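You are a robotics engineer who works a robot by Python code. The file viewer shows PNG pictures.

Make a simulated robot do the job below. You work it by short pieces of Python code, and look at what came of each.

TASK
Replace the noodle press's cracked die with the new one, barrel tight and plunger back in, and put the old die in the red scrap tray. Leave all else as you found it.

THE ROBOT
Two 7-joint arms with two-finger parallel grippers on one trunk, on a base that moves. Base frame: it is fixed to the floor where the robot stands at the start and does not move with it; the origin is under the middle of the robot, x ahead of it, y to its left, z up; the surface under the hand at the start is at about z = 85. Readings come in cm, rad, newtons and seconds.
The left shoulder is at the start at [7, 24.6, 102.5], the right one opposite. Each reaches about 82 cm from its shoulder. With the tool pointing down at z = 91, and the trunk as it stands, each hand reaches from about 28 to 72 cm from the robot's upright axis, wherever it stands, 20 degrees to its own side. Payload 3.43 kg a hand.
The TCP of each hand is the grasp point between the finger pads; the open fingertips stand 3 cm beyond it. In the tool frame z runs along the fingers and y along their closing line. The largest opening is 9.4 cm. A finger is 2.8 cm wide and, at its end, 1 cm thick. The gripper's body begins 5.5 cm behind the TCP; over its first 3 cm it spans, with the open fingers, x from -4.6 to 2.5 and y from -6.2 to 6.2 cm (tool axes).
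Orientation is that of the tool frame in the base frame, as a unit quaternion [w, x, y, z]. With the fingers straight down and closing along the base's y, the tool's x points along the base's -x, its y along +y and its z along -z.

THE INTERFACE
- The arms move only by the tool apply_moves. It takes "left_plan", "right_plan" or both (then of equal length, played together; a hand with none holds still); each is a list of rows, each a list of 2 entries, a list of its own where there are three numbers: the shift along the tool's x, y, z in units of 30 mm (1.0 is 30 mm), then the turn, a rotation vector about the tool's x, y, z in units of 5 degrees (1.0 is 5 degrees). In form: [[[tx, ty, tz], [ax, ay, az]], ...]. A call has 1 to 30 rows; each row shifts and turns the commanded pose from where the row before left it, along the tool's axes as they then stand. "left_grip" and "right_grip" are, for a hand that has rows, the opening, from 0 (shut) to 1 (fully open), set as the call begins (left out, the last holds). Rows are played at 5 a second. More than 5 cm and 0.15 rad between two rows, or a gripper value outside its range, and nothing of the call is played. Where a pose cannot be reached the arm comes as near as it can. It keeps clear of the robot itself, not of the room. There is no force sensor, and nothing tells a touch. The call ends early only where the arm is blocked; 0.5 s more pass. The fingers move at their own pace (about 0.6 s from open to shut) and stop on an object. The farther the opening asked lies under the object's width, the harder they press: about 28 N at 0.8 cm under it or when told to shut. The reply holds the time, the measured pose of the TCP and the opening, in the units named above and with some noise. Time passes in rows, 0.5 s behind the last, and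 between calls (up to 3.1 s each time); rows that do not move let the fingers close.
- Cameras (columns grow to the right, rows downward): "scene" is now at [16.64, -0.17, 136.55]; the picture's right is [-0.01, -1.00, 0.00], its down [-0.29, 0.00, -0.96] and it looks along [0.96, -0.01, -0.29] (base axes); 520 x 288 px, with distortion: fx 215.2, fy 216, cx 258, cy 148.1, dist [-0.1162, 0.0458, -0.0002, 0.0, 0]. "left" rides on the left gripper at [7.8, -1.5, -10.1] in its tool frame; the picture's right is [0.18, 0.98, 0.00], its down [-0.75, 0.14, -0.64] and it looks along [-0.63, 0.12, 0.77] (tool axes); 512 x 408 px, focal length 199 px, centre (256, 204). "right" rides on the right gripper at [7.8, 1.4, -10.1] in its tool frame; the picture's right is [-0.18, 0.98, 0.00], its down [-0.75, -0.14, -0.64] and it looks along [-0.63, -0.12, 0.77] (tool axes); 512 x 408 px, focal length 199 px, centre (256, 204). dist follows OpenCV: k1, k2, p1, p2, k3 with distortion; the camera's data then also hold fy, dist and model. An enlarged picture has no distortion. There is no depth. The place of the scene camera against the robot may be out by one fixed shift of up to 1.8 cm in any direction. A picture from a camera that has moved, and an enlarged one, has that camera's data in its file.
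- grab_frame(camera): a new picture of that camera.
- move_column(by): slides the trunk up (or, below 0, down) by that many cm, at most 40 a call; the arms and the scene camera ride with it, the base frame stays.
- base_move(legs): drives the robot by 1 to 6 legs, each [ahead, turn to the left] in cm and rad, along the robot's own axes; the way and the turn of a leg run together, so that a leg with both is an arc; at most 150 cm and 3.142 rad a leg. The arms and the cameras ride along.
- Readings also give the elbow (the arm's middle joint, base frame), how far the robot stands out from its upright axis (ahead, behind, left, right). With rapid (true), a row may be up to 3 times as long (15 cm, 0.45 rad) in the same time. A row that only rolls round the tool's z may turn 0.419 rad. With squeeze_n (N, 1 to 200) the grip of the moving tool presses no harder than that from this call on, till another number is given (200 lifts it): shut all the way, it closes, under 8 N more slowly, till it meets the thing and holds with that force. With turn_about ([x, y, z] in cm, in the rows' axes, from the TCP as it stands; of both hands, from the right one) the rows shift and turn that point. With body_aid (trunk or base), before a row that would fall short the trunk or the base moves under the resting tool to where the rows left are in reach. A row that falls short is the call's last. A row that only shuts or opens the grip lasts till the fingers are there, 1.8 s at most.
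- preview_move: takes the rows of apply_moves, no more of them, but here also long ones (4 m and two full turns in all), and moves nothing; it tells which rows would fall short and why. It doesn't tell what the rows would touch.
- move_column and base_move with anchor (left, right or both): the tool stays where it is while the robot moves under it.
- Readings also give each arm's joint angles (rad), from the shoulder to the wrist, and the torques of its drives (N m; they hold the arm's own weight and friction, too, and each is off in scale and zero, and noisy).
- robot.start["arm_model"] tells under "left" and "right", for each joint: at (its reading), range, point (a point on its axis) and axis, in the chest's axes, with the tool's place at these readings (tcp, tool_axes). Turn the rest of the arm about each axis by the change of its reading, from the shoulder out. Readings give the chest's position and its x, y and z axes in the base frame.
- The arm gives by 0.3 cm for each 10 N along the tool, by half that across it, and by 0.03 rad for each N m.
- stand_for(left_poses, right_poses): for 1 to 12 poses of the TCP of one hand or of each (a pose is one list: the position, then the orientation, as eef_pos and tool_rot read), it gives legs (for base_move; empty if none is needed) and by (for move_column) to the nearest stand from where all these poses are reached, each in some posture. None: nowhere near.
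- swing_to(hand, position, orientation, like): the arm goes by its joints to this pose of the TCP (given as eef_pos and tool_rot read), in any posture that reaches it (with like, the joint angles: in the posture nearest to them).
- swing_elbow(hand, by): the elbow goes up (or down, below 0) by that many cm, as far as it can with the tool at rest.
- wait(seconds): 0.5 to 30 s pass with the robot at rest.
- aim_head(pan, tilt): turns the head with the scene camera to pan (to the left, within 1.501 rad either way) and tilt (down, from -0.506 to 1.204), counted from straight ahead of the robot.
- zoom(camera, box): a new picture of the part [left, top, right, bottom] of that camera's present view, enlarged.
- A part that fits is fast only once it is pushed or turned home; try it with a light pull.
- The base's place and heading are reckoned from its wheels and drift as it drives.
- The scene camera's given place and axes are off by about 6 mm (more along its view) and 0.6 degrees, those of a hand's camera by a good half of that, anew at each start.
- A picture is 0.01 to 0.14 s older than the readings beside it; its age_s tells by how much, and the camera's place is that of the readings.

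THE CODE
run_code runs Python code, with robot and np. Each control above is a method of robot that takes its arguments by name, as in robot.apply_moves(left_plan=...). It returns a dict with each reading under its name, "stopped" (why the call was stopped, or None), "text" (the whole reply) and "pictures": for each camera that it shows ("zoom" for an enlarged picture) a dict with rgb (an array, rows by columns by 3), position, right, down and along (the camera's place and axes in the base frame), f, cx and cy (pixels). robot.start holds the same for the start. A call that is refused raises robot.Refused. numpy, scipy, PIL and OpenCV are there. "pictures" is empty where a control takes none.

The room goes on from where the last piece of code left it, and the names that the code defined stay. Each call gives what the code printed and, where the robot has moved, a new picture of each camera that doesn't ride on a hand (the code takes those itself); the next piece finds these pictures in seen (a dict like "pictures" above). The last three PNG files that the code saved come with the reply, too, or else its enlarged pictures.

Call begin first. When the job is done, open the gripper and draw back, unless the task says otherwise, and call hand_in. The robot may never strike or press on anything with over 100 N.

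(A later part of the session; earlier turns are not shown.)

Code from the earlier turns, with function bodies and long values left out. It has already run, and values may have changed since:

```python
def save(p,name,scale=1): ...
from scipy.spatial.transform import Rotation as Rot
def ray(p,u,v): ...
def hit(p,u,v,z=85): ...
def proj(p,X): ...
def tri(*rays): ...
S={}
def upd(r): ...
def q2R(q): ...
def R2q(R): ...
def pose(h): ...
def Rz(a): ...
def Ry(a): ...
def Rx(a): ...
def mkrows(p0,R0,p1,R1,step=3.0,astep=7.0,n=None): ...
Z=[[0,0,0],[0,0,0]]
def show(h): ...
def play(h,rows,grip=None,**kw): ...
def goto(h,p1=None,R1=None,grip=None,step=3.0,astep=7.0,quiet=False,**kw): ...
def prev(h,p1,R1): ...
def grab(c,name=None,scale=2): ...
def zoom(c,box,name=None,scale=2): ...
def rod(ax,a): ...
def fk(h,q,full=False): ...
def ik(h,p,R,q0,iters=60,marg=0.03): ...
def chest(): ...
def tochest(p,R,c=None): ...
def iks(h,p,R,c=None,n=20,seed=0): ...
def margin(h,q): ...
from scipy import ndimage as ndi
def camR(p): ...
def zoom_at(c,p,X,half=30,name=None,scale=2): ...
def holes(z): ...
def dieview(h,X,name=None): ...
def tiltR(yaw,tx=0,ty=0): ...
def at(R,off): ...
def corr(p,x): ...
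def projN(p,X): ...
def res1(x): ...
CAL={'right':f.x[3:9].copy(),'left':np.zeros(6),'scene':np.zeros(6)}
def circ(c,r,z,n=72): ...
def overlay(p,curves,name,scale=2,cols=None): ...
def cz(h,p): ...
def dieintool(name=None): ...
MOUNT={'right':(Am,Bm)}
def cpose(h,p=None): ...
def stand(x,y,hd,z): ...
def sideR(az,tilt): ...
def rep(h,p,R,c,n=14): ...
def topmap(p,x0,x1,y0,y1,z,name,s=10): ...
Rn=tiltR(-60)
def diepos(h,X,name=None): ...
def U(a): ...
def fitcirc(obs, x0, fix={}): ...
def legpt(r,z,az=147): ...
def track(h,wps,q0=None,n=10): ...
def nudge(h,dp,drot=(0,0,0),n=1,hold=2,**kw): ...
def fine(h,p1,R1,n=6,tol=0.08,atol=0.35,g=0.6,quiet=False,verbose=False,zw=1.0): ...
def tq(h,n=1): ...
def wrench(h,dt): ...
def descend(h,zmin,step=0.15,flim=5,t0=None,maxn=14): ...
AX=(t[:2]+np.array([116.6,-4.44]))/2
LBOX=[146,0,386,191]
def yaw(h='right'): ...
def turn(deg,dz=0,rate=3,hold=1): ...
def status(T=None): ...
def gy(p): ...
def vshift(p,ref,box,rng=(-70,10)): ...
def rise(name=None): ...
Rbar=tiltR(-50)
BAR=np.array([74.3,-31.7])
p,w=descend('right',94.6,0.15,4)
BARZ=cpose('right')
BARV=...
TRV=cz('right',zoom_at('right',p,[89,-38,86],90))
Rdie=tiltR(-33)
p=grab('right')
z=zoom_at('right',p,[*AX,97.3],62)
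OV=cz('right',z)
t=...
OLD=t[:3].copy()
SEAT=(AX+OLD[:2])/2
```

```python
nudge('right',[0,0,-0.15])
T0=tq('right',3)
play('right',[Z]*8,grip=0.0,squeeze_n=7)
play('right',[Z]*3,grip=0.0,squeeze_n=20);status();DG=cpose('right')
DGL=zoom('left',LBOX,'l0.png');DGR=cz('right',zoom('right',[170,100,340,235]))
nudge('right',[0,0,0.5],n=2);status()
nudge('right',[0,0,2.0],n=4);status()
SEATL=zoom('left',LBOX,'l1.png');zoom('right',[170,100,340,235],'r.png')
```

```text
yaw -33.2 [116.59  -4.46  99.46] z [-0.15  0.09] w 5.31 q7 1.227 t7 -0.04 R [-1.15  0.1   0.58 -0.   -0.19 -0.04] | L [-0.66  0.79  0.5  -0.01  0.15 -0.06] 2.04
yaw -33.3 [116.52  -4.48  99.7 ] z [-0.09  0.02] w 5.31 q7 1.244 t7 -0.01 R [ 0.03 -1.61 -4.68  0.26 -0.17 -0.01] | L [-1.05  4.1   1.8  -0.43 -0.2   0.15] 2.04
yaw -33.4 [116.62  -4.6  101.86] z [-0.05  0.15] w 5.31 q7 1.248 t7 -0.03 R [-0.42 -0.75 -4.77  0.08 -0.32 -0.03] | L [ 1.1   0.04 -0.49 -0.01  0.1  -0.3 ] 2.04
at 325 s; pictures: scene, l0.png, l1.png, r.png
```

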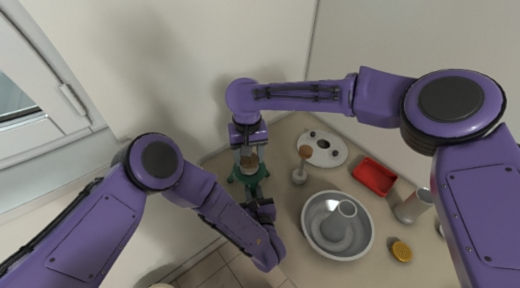

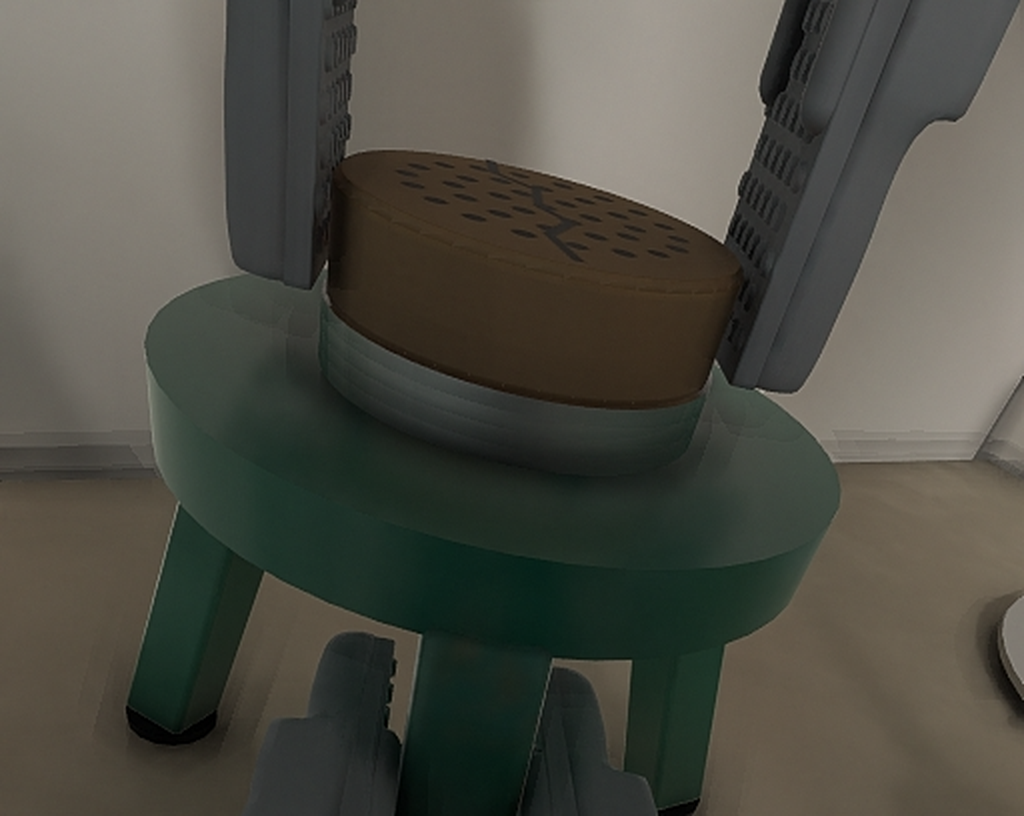

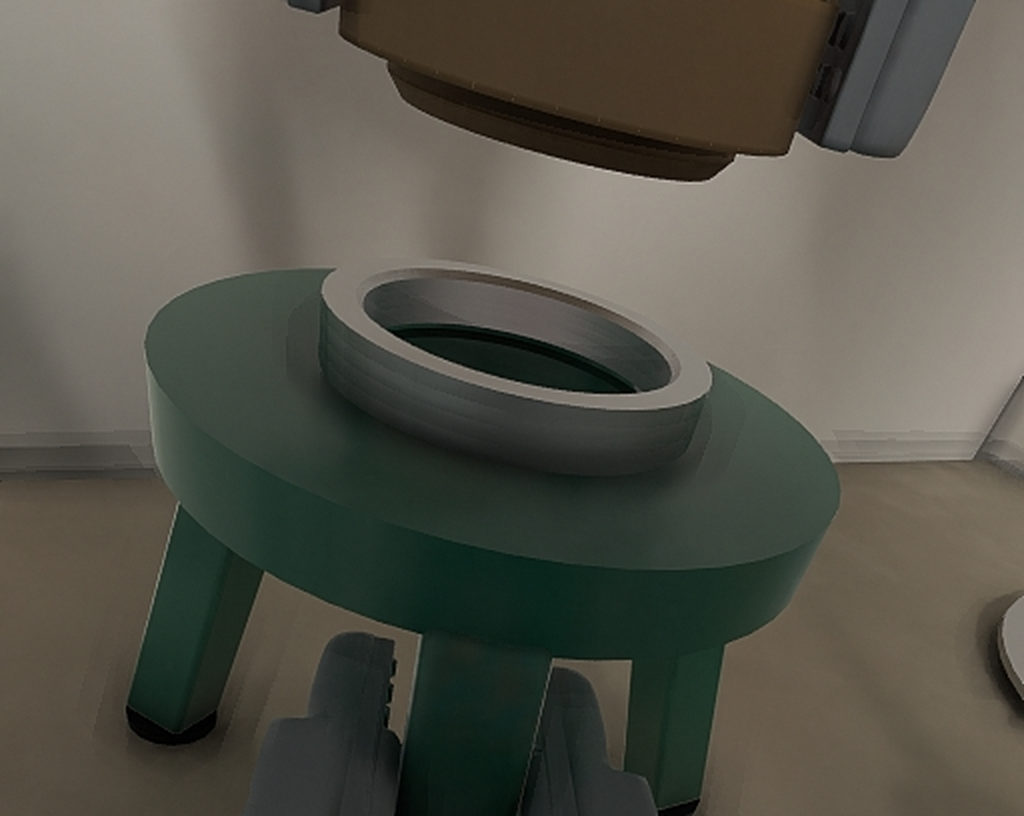

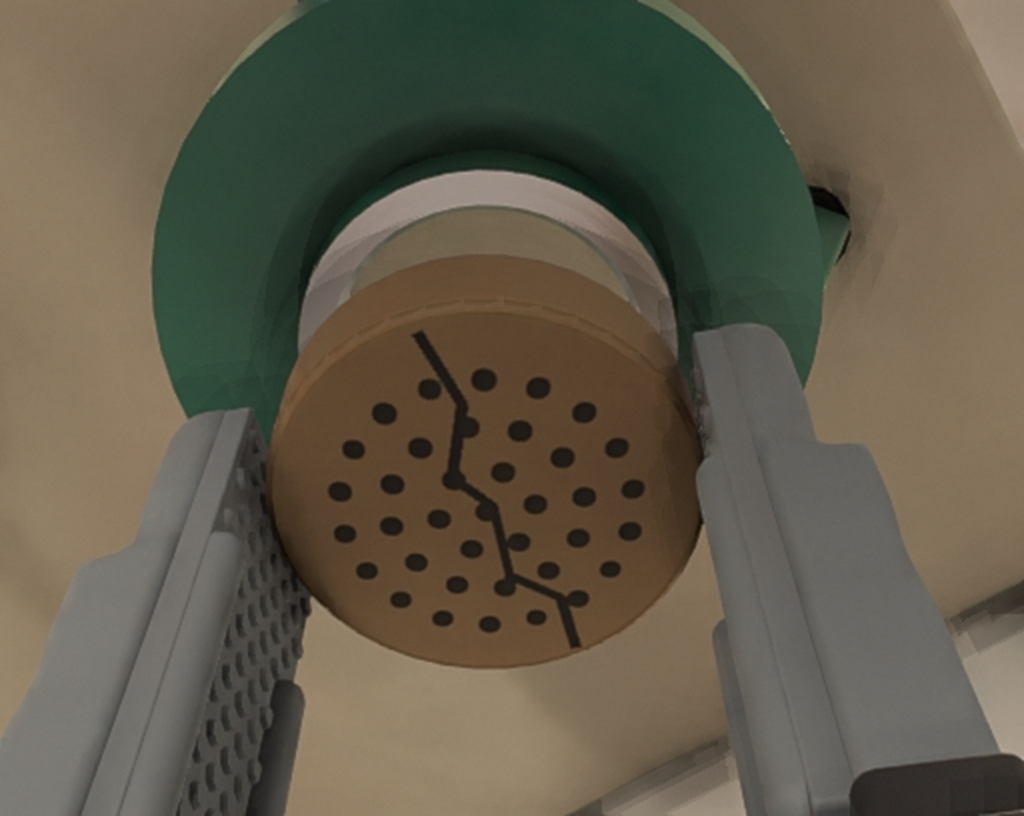

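```python
nudge('right',[0,0,8],n=5)
Rt=tiltR(-91)
print(prev('right',[88.4,-36.7,100],Rt)['text'])
goto('right',[100,-15,111],tiltR(-55))
goto('right',[88.5,-34,107],Rt)
goto('right',[88.5,-36.7,94],Rt,step=1.5)
robot.aim_head(pan=-0.5,tilt=0.8)
ps=grab('scene','s.png');zoom_at('scene',ps,[88.5,-37,92],70,'zs.png');grab('right','r.png');print(S['stands out'])
```

```text
every row is in reach
right p [100.02 -15.05 111.01] z [-0. -0. -1.] y [ 0.82  0.58 -0.  ] w 5.31 q [ 2.41  0.65  0.82  1.84 -0.53 -1.53  1.49] elb [67.21, -15.42, 137.87]
   err [ 0.02 -0.05  0.01] ang [-0.26  0.    0.33]
right p [ 88.41 -33.88 106.82] z [ 0.  0. -1.] y [ 1.   -0.02  0.  ] w 5.31 q [ 2.42  0.95  0.55  1.57 -0.63 -1.57  1.61] elb [59.97, -17.52, 132.66]
   err [-0.09  0.12 -0.18] ang [ 0.08 -0.08  0.03]
right p [ 88.62 -36.77  93.9 ] z [ 0.  0. -1.] y [ 1.   -0.02  0.  ] w 5.31 q [ 2.06  0.9   0.59  1.41 -0.78 -1.26  1.43] elb [63.71, -20.04, 127.78]
   err [ 0.12 -0.07 -0.1 ] ang [ 0.08 -0.08  0.03]
[60.8, 27.2, 31.0, 53.9]
at 334 s; pictures: scene, s.png, zs.png, r.png
```

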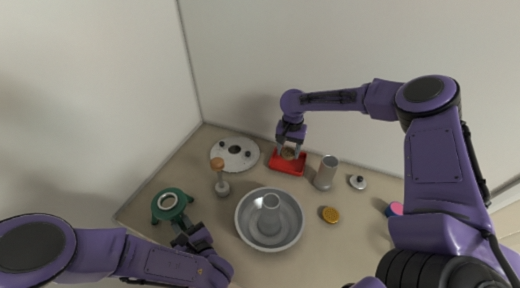

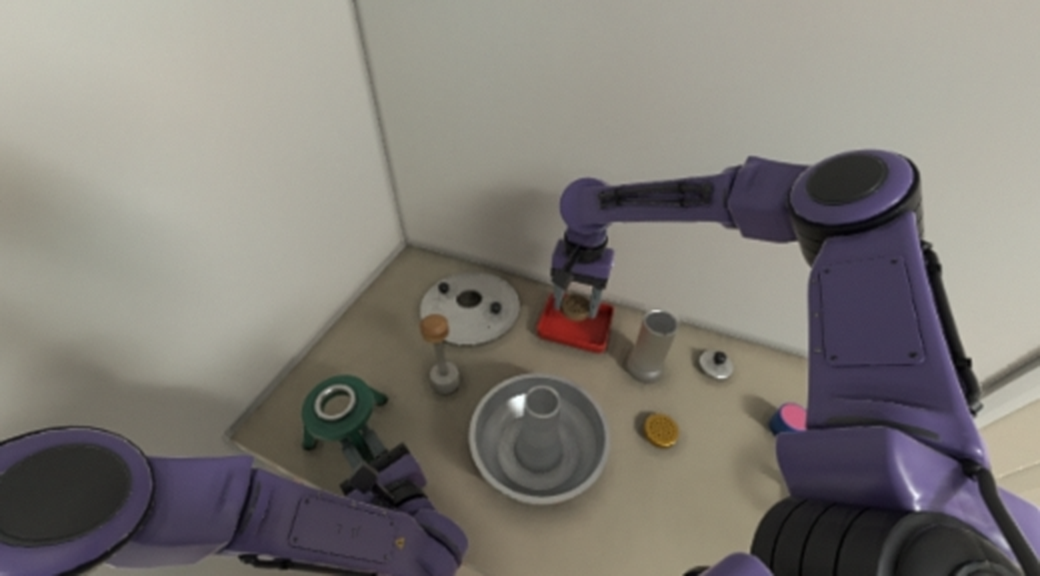

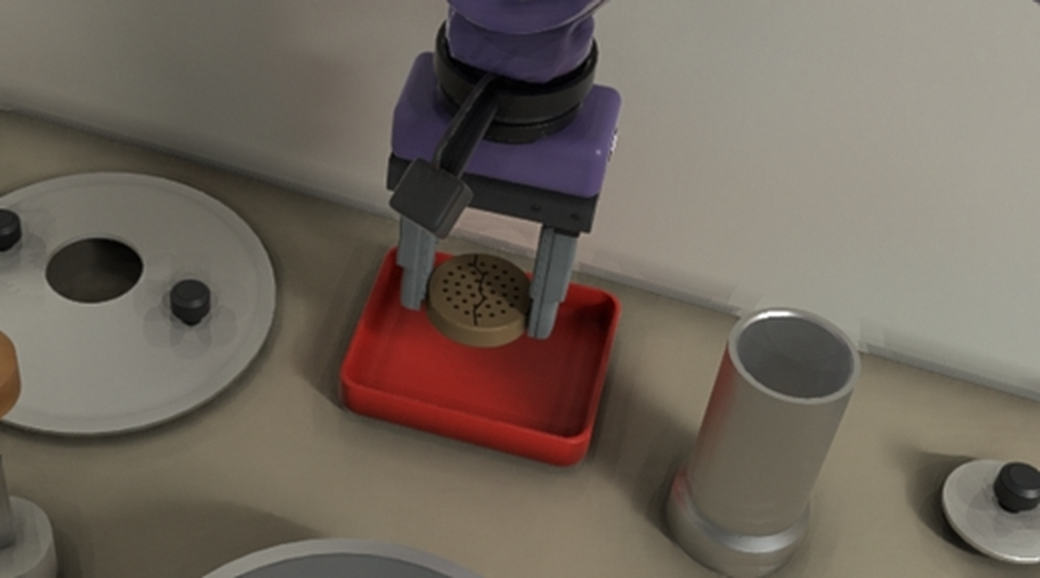

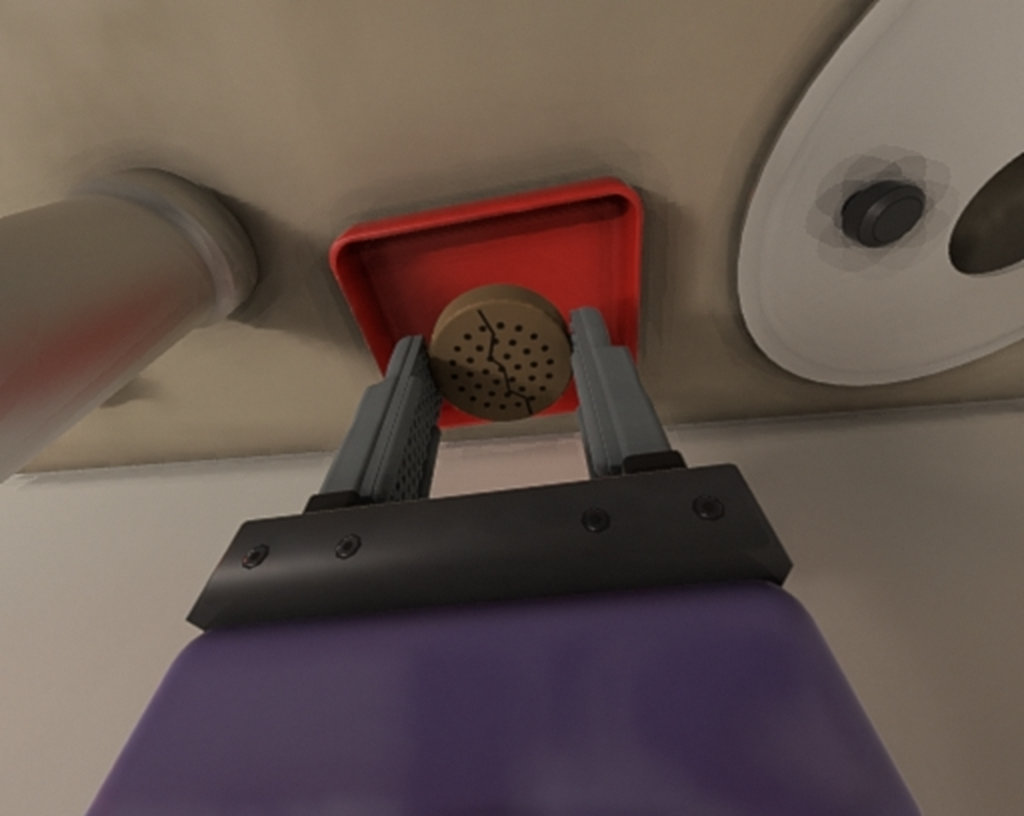

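```python
goto('right',[88.5,-37.2,90.0],Rt,step=1)
p,w=descend('right',88.5,0.15,4)
if w[2]>4 or p[2]<88.7:
    nudge('right',[0,0,0.08],hold=1)
    play('right',[Z]*4,grip=0.7)
    nudge('right',[0,0,6],n=6)
    grab('right','r.png')
    ps=grab('scene');zoom_at('scene',ps,[88.5,-37,90],60,'zs.png')
```

```text
right p [ 88.42 -37.34  90.14] z [ 0.  0. -1.] y [ 1.   -0.02  0.  ] w 5.31 q [ 1.96  0.87  0.59  1.35 -0.79 -1.17  1.37] elb [64.96, -20.24, 126.23]
   err [-0.08 -0.14  0.14] ang [ 0.08 -0.08  0.03]
[ 88.44 -37.14  90.01] F [ 0.93 -1.18  0.67] M [0.25 0.14 0.03]
[ 88.49 -37.26  89.85] F [0.14 0.14 0.  ] M [-0.01  0.01  0.02]
[ 88.42 -37.16  89.73] F [ 0.12 -0.14  0.21] M [0.05 0.02 0.03]
[ 88.56 -37.13  89.53] F [ 0.27  0.16 -0.21] M [0.03 0.02 0.02]
[ 88.48 -37.14  89.45] F [ 0.9  -0.78  0.07] M [0.21 0.1  0.07]
[ 88.33 -37.17  89.29] F [ 0.61  0.51 -0.13] M [-0.08  0.1   0.  ]
[ 88.36 -37.12  89.14] F [ 0.63 -0.93  0.57] M [0.26 0.06 0.05]
[ 88.38 -37.19  89.02] F [0.27 0.25 0.08] M [-0.08  0.02  0.03]
[ 88.38 -37.16  88.98] F [0.53 0.53 1.91] M [-0.11  0.    0.04]
[ 88.38 -37.18  88.98] F [0.2  1.56 6.62] M [-0.18  0.07  0.03]
at 345 s; pictures: scene, r.png, zs.png
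```

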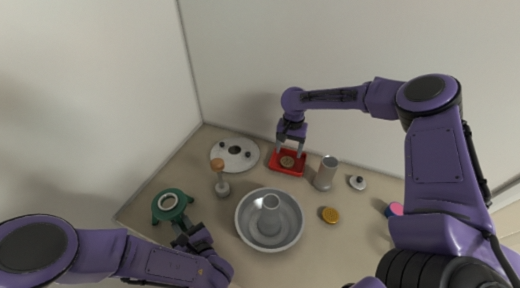

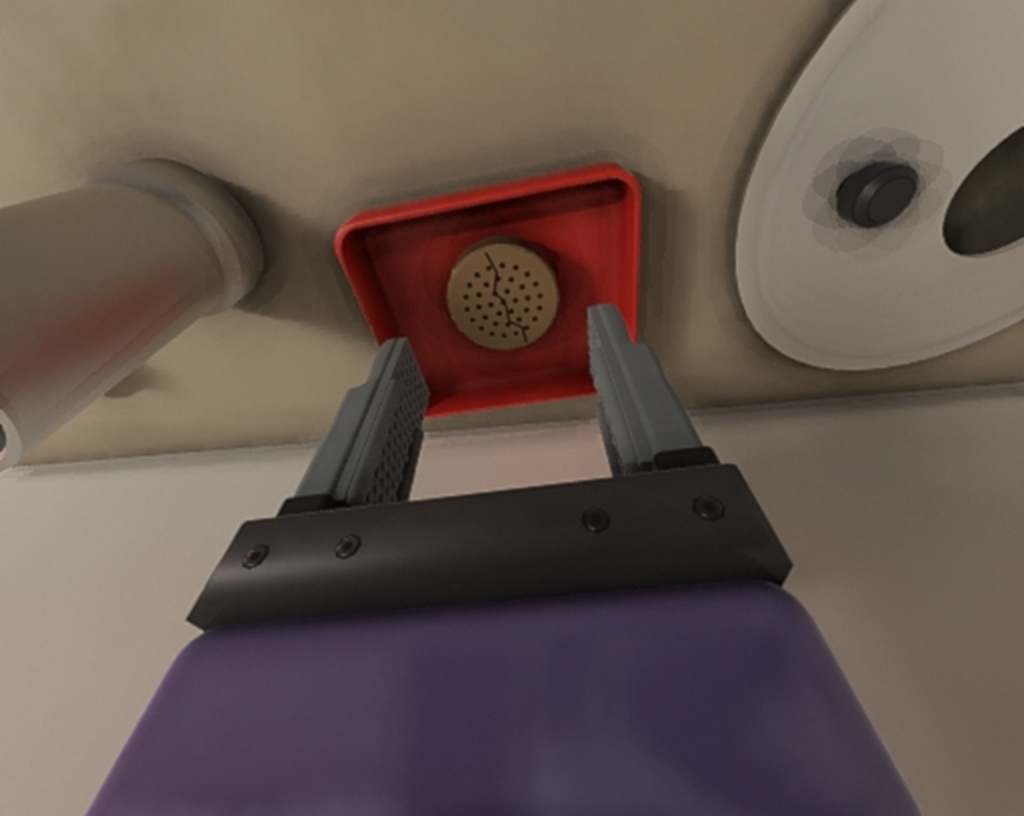

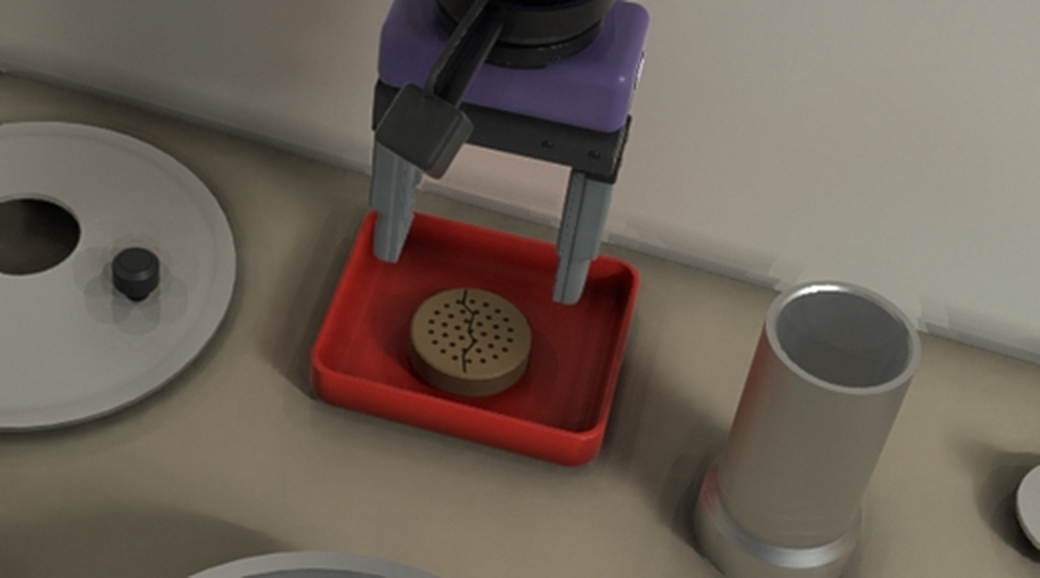

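```python
goto('right',[88,-34,105],tiltR(-75),grip=0.75)
goto('right',[76,-26,105],Rn)
if S['right_elbow'][2]<123: upd(robot.swing_elbow(hand='right',by=8));show('right')
goto('right',[71.2,-20.5,102],Rn,step=2)
if S['right_elbow'][2]<119: upd(robot.swing_elbow(hand='right',by=8));show('right')
goto('right',[70.6,-19.5,94],Rn,step=2)
NEW=diepos('right',np.array([70.6,-19.5,86.75]),'z.png');grab('right','r.png')
```

```text
right p [ 87.97 -33.97 104.95] z [-0. -0. -1.] y [ 0.96  0.26 -0.  ] w 7.02 q [ 2.37  0.99  0.59  1.59 -0.7  -1.56  1.35] elb [59.0, -18.06, 131.39]
   err [-0.03  0.03 -0.05] ang [-0.02  0.16  0.27]
right p [ 75.97 -26.06 105.03] z [ 0.01 -0.01 -1.  ] y [0.87 0.5  0.  ] w 7.02 q [ 2.63  1.75  0.68  2.12 -0.83 -2.24  1.53] elb [45.65, -13.01, 116.69]
   err [-0.03 -0.06  0.03] ang [-0.33 -0.34 -0.  ]
right p [ 75.94 -26.07 104.94] z [ 0.   -0.01 -1.  ] y [ 0.87  0.5  -0.  ] w 7.02 q [ 1.54  1.68  1.62  2.12 -0.94 -1.93  1.36] elb [44.95, -12.58, 123.27]
right p [ 71.4  -20.49 102.11] z [-0.  0. -1.] y [0.87 0.5  0.  ] w 7.02 q [ 1.54  1.93  1.55  2.37 -1.01 -1.85  1.31] elb [40.4, -7.08, 122.32]
   err [0.2  0.01 0.11] ang [ 0.16  0.04 -0.16]
right p [ 70.5  -19.43  93.99] z [-0.    0.01 -1.  ] y [0.86 0.5  0.  ] w 7.02 q [ 1.5   1.93  1.32  2.36 -1.31 -1.59  1.21] elb [40.73, -7.13, 121.53]
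   err [-0.1   0.07 -0.01] ang [0.31 0.08 0.25]
n 37 by size [ 70.76 -19.41  86.79] by plane [ 70.77 -19.43  86.75]
at 354 s; pictures: scene, z.png, r.png
```

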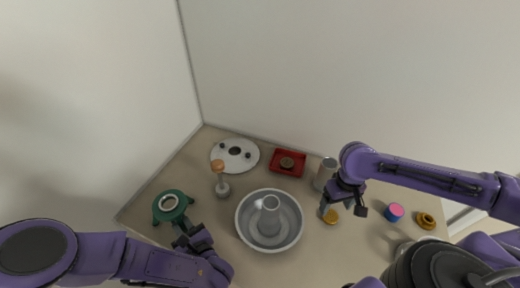

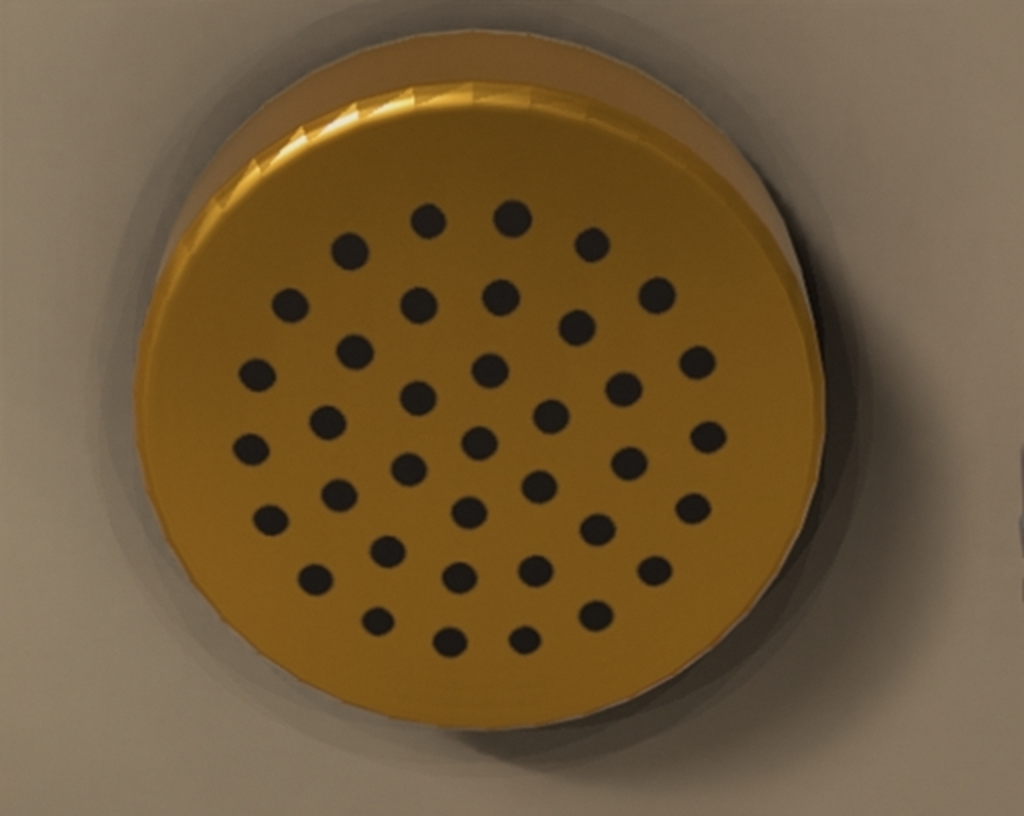

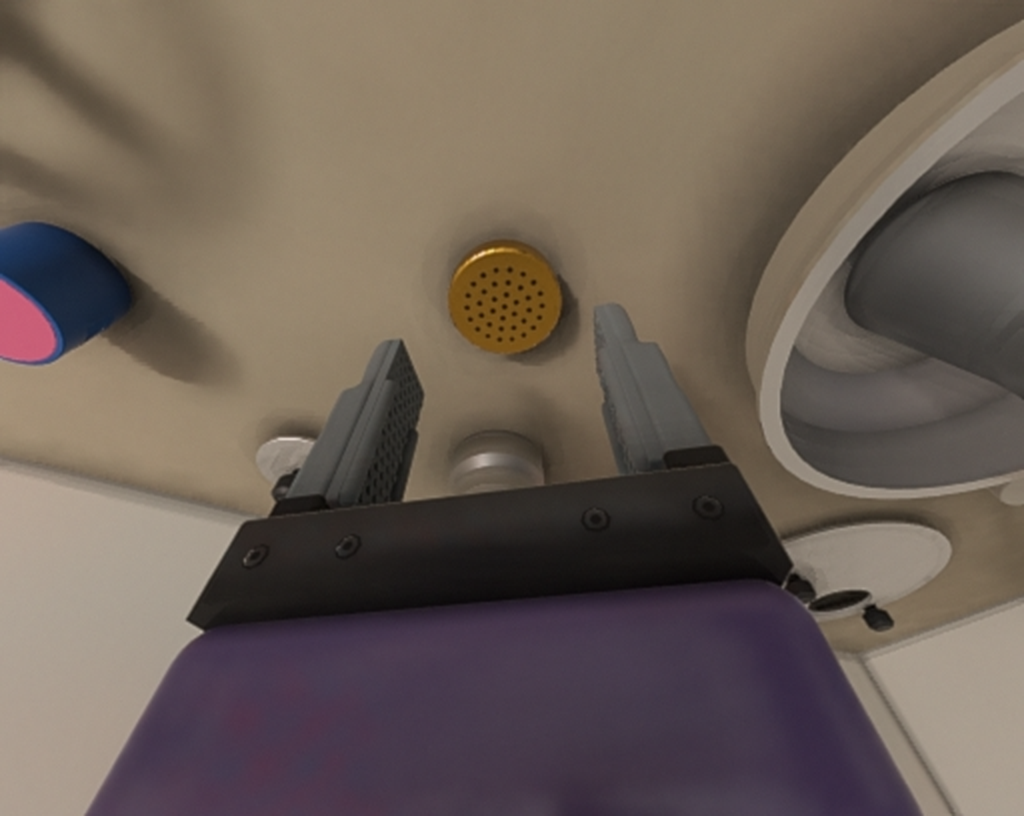

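```python
N=np.array([70.66,-19.46])
goto('right',[*N,90],Rn,step=1,quiet=True)
fine('right',[*N,88.7],Rn,g=0.5,tol=0.12,n=3)
play('right',[Z]*8,grip=0.0,squeeze_n=7)
play('right',[Z]*3,grip=0.0,squeeze_n=20);print(S['right_width'])
nudge('right',[0,0,3],n=4)
dieintool('z.png')
goto('right',[71.5,-20,104],Rn,step=2)
if S['right_elbow'][2]<119: upd(robot.swing_elbow(hand='right',by=8));show('right')
```

```text
right at [ 70.62 -19.48  88.64] err [-0.04 -0.02 -0.06] ang [-0.24  0.01  0.21] w 7.02 tq [ 4.86  0.15  6.55 -1.05 -0.05  0.16 -0.59] it 2
5.36
n 37 c0 [261.32 254.66] die top in tool [-0.06  0.1   1.8 ]
right p [ 71.62 -20.04 103.98] z [-0. -0. -1.] y [ 0.87  0.5  -0.  ] w 5.36 q [ 1.6   1.93  1.61  2.38 -0.88 -1.98  1.4 ] elb [40.58, -6.84, 121.45]
   err [ 0.12 -0.04 -0.02] ang [-0.1   0.06 -0.16]
at 364 s; pictures: scene, z.png
```

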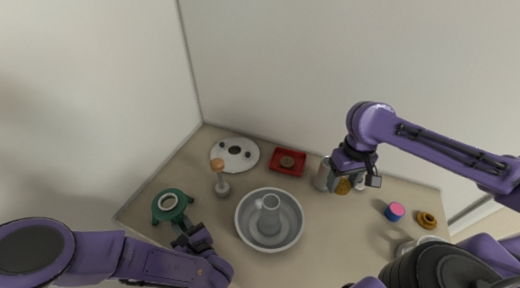

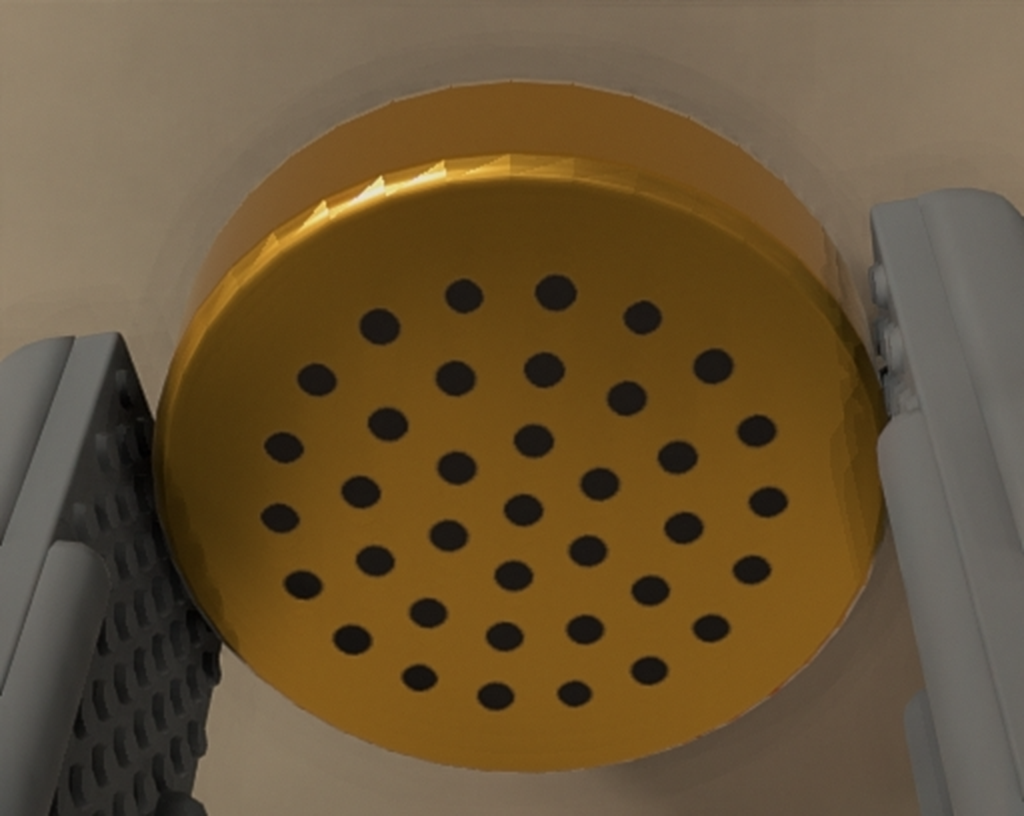

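```python
goto('right',[78,-23,109],tiltR(-55),quiet=True)
goto('right',[100,-13,111],tiltR(-33))
goto('right',[*SEAT,108],Rdie)
goto('right',[*SEAT,102],Rdie,step=1.5,quiet=True)
fine('right',[*SEAT,100.6],Rdie,g=0.5,tol=0.12,n=2)
robot.aim_head(pan=0,tilt=0.85)
NL=zoom('left',LBOX,'l1.png');NR=cz('right',zoom('right',[170,100,340,235],'r.png'));save(DGR,'r0.png',2)
```

```text
right p [100.04 -13.03 110.8 ] z [ 0. -0. -1.] y [0.54 0.84 0.  ] w 5.36 q [ 1.63  0.81  1.75  1.88 -0.69 -2.2   1.68] elb [67.97, -20.55, 122.9]
   err [ 0.04 -0.03 -0.2 ] ang [-0.03 -0.11  0.12]
right p [116.59  -4.42 108.04] z [ 0.  0. -1.] y [0.54 0.84 0.  ] w 5.36 q [ 1.6   0.19  1.71  1.31 -0.85 -2.12  1.67] elb [84.36, -13.28, 121.99]
   err [-0.02  0.06  0.04] ang [0.   0.   0.12]
right at [116.54  -4.56 100.72] err [-0.07 -0.07  0.12] ang [0.01 0.04 0.13] w 5.36 tq [26.91 -1.8  10.22 -1.29 -0.06  0.15 -0.51] it 2
at 375 s; pictures: scene, l1.png, r.png, r0.png
```

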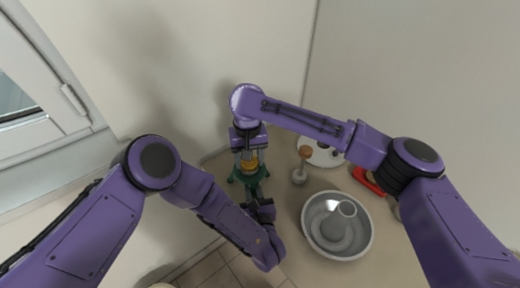

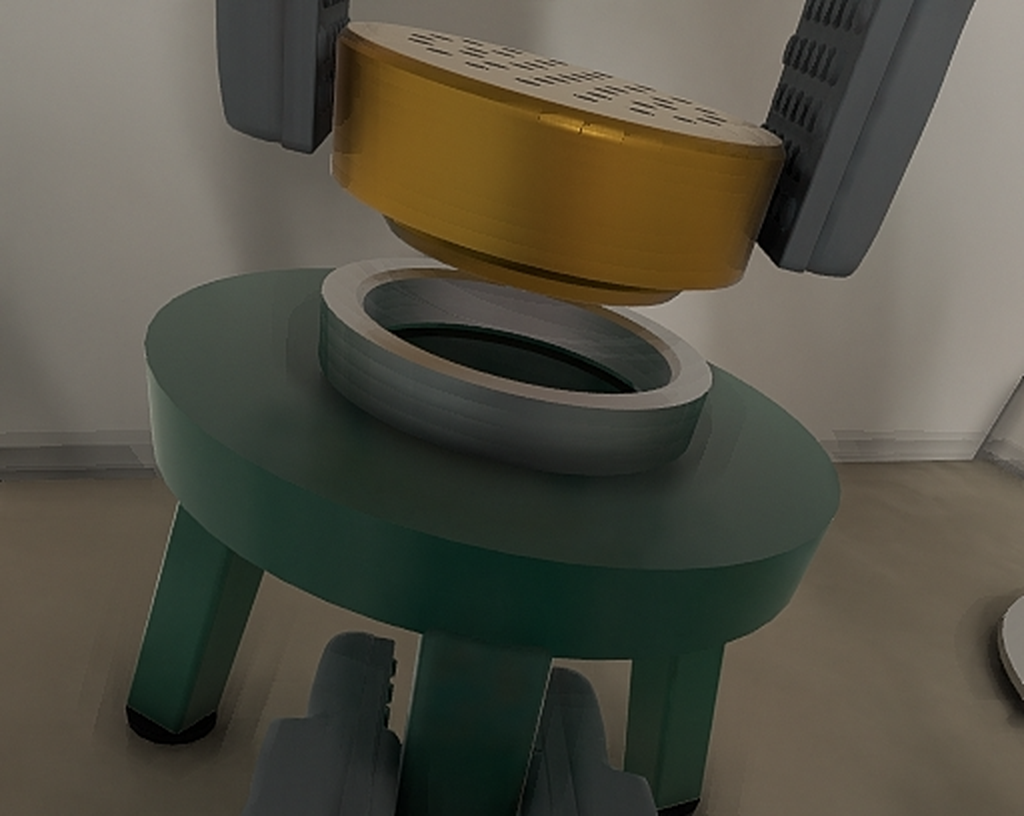

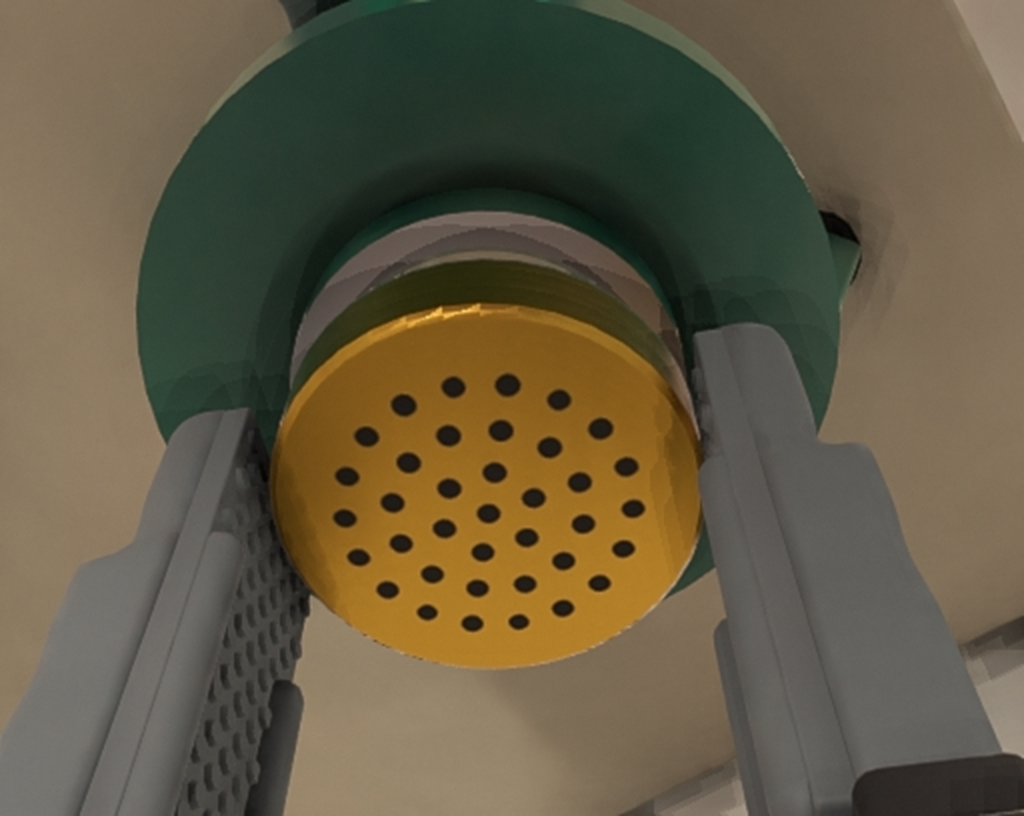

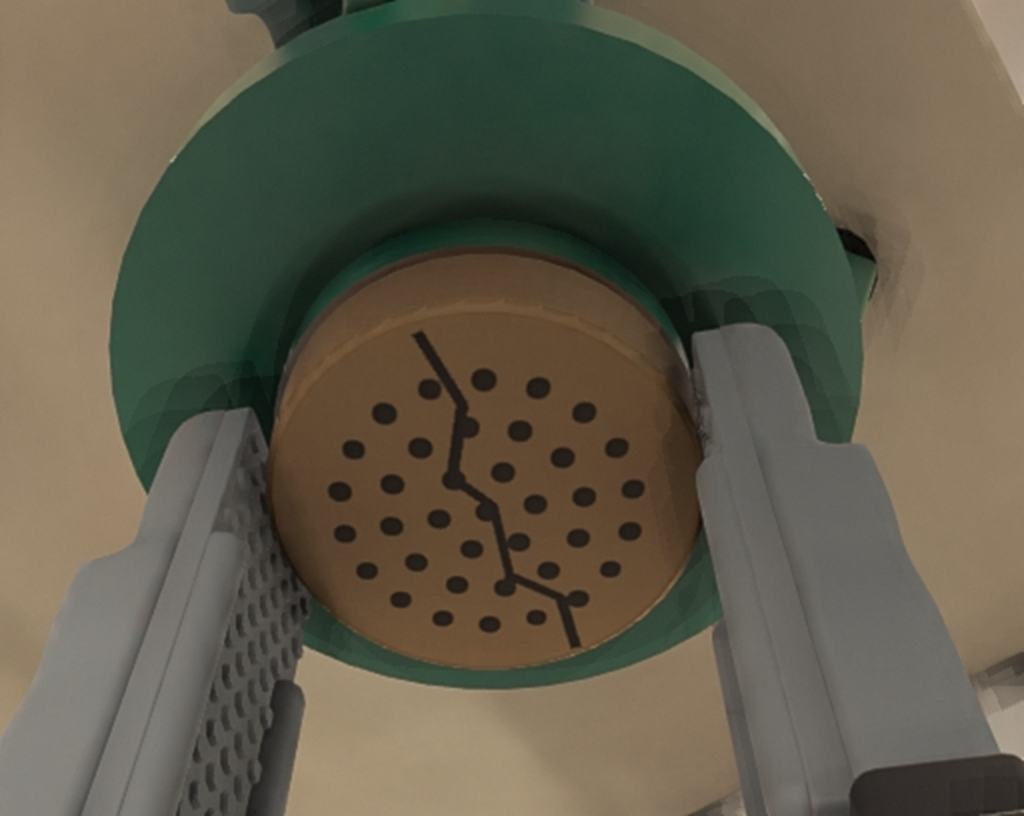

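```python
def greenedge(p,c,r,z,angs,w=0.35):
    # outer edge points of the green ring along radial lines
    im=p['rgb'].astype(np.float32);g=(im[...,1]-im[...,0])/(im.sum(2)+20);out=[]
    for a in np.radians(angs):
        rr=np.linspace(r-w,r+w,57);X=np.c_[c[0]+rr*np.cos(a),c[1]+rr*np.sin(a),np.full(57,z)];u=projN(p,X)
        if u.min()<1 or u[:,0].max()>im.shape[1]-2 or u[:,1].max()>im.shape[0]-2: continue
        v=ndi.map_coordinates(g,[u[:,1],u[:,0]],order=1)
        if v[:8].mean()<0.05 or v[-8:].mean()>0.0: continue
        k=np.argmin(ndi.gaussian_filter1d(v,2,order=1));out.append(u[k]*2+0.5)
    return out
def ringfit(p,yaw_,fixz=None):
    angs=[yaw_+s*a for s in(1,-1) for a in range(0,112,4)]
    pts=greenedge(p,AX,4.96,95.35,angs);print('npts',len(pts),end=' ')
    return fitcirc([(p,pts)],[*AX,95.35,4.96],fix={3:4.96} if fixz is None else {3:4.96,2:fixz})
def toolpos(p,h='right'):
    raw=corr(p,np.zeros(6));C=camR(p)@Rot.from_rotvec(CAL[h][3:6]).as_matrix().T;pos=p['position']-C@CAL[h][:3]
    a,b=MOUNT[h];R=C@b.T;return pos-R@a,R
for P_ in [DGR,NR]:
    t=ringfit(P_,-33);tp=toolpos(P_)[0];print('  tcp-ring',tp-t[:3])
    t=ringfit(P_,-33,95.35);print('  tcp-ring',tp-t[:3])
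```

```text
npts 25 [116.48  -4.27  95.66   4.96] rms px 2.32
  tcp-ring [ 0.11 -0.18  3.8 ]
npts 25 [116.67  -4.42  95.35   4.96] rms px 3.97
  tcp-ring [-0.08 -0.04  4.11]
npts 15 [116.35  -4.28  95.58   4.96] rms px 3.48
  tcp-ring [ 0.19 -0.25  5.14]
npts 15 [116.38  -4.3   95.35   4.96] rms px 4.16
  tcp-ring [ 0.15 -0.24  5.37]
at 375 s; pictures: none, as the robot has not moved
```

```python
nudge('right',[0.04,0.05,-0.5],n=2);print(cpose('right')[0])
p,w=descend('right',99.1,0.15,4)
zoom('left',LBOX,'l1.png');NR=cz('right',zoom('right',[170,100,340,235],'r.png'))
```

```text
[116.65  -4.49 100.15]
[116.72  -4.49 100.12] F [-0.61 -0.36  0.6 ] M [ 0.06 -0.01  0.01]
[116.47  -4.54  99.88] F [-0.29 -0.18  0.43] M [ 0.05  0.   -0.  ]
[116.55  -4.52  99.79] F [ 1.26 -0.12  0.64] M [0.02 0.28 0.04]
[116.63  -4.49  99.52] F [ 0.04 -0.43  0.89] M [ 0.06  0.11 -0.  ]
[116.46  -4.45  99.58] F [ 0.99 -0.02  1.69] M [-0.05  0.17  0.06]
[116.45  -4.45  99.57] F [-0.57  0.11  5.9 ] M [-0.   -0.07  0.03]
at 379 s; pictures: scene, l1.png, r.png
```

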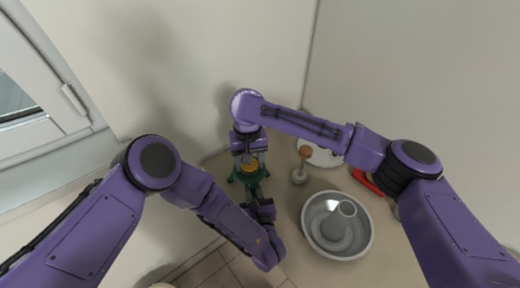

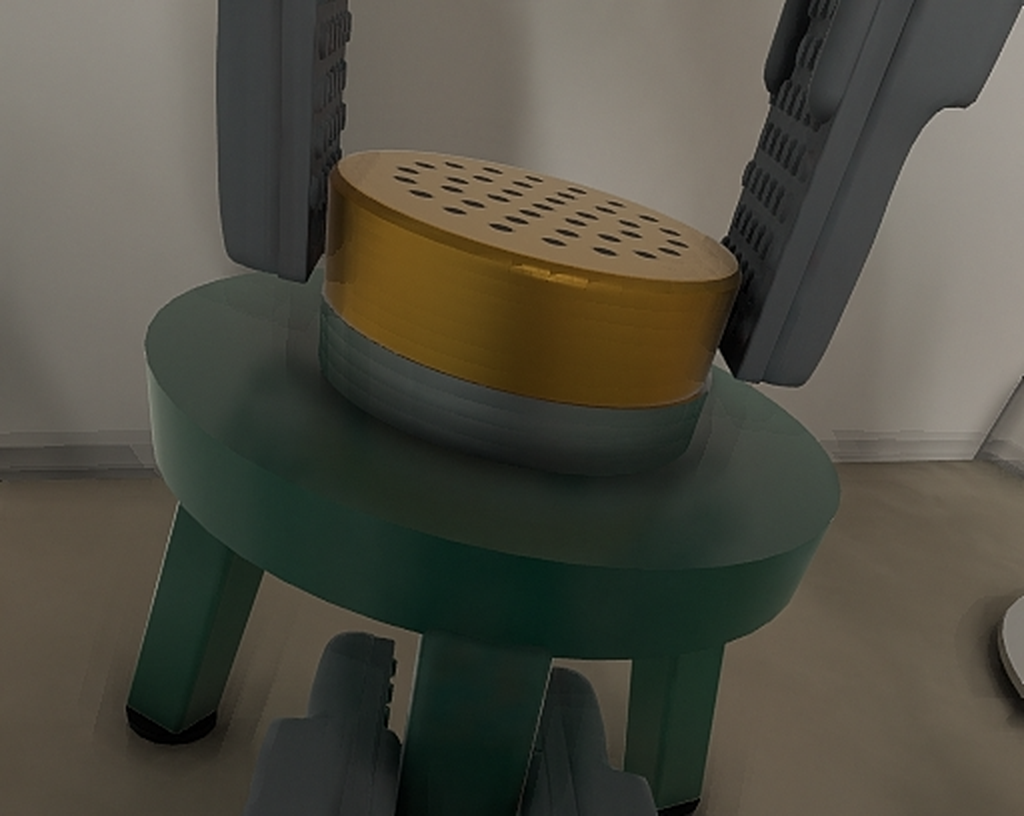

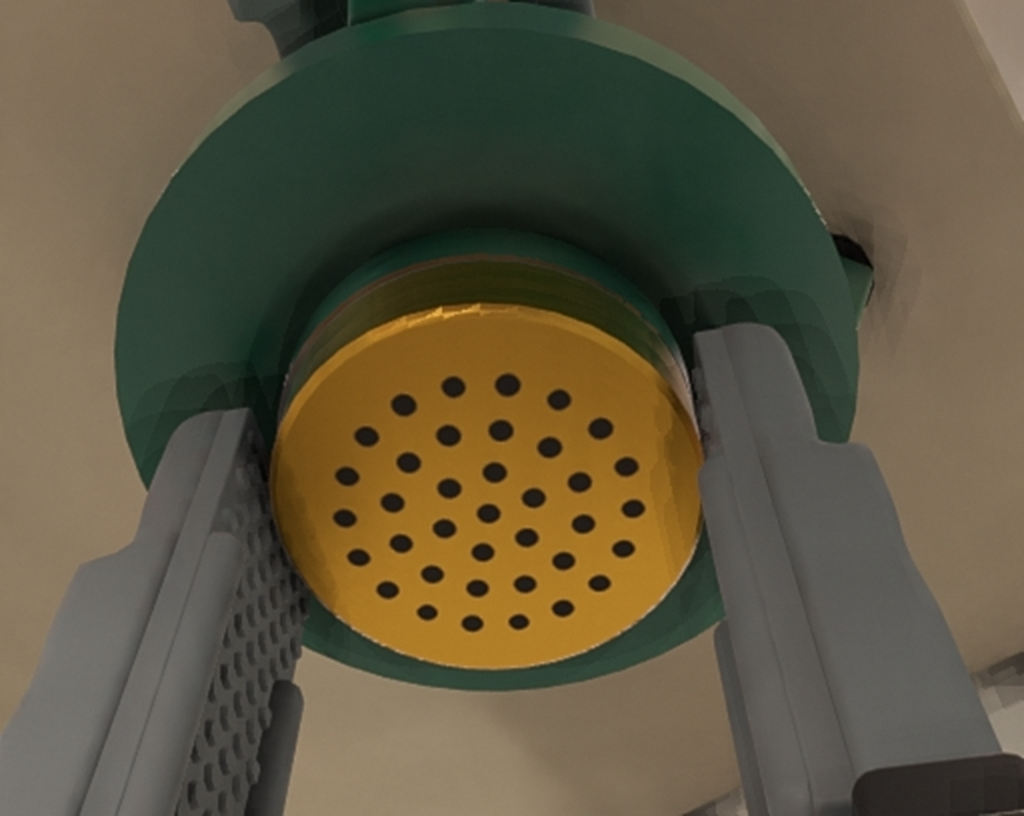

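```python
nudge('right',[0,0,0.08],hold=1)
play('right',[Z]*4,grip=0.75)
nudge('right',[0,0,4],n=5)
NEWL=zoom('left',LBOX,'l1.png')
nudge('right',[0,0,7],n=4)
goto('right',[100,-13,112],tiltR(-40),grip=0.85,quiet=True)
goto('right',[*BAR,108],Rbar)
if S['right_elbow'][2]<119: upd(robot.swing_elbow(hand='right',by=8));show('right')
goto('right',[*BAR,103],Rbar,step=2)
p=grab('right');BARV2=cz('right',zoom_at('right',p,[*BAR,94],70,'z1.png'))
fitcirc([(BARV,[(248,528),(710,533),(478,320),(483,743)])],[*BAR,98,2.75],fix={3:2.75})
```

```text
right p [ 74.28 -31.97 107.99] z [ 0. -0. -1.] y [0.76 0.64 0.  ] w 7.93 q [ 1.67  1.62  1.64  1.89 -0.78 -2.15  1.13] elb [46.63, -13.75, 121.67]
   err [-0.02 -0.27 -0.01] ang [-0.05 -0.1   0.1 ]
right p [ 74.2  -31.6  103.08] z [ 0. -0. -1.] y [ 0.76  0.64 -0.  ] w 7.93 q [ 1.63  1.64  1.54  1.92 -0.93 -1.95  1.02] elb [45.96, -13.41, 120.98]
   err [-0.1   0.1   0.08] ang [-0.15 -0.06  0.1 ]
[ 74.31 -31.65  97.8    2.75] rms px 0.28
at 390 s; pictures: scene, l1.png, z1.png
```

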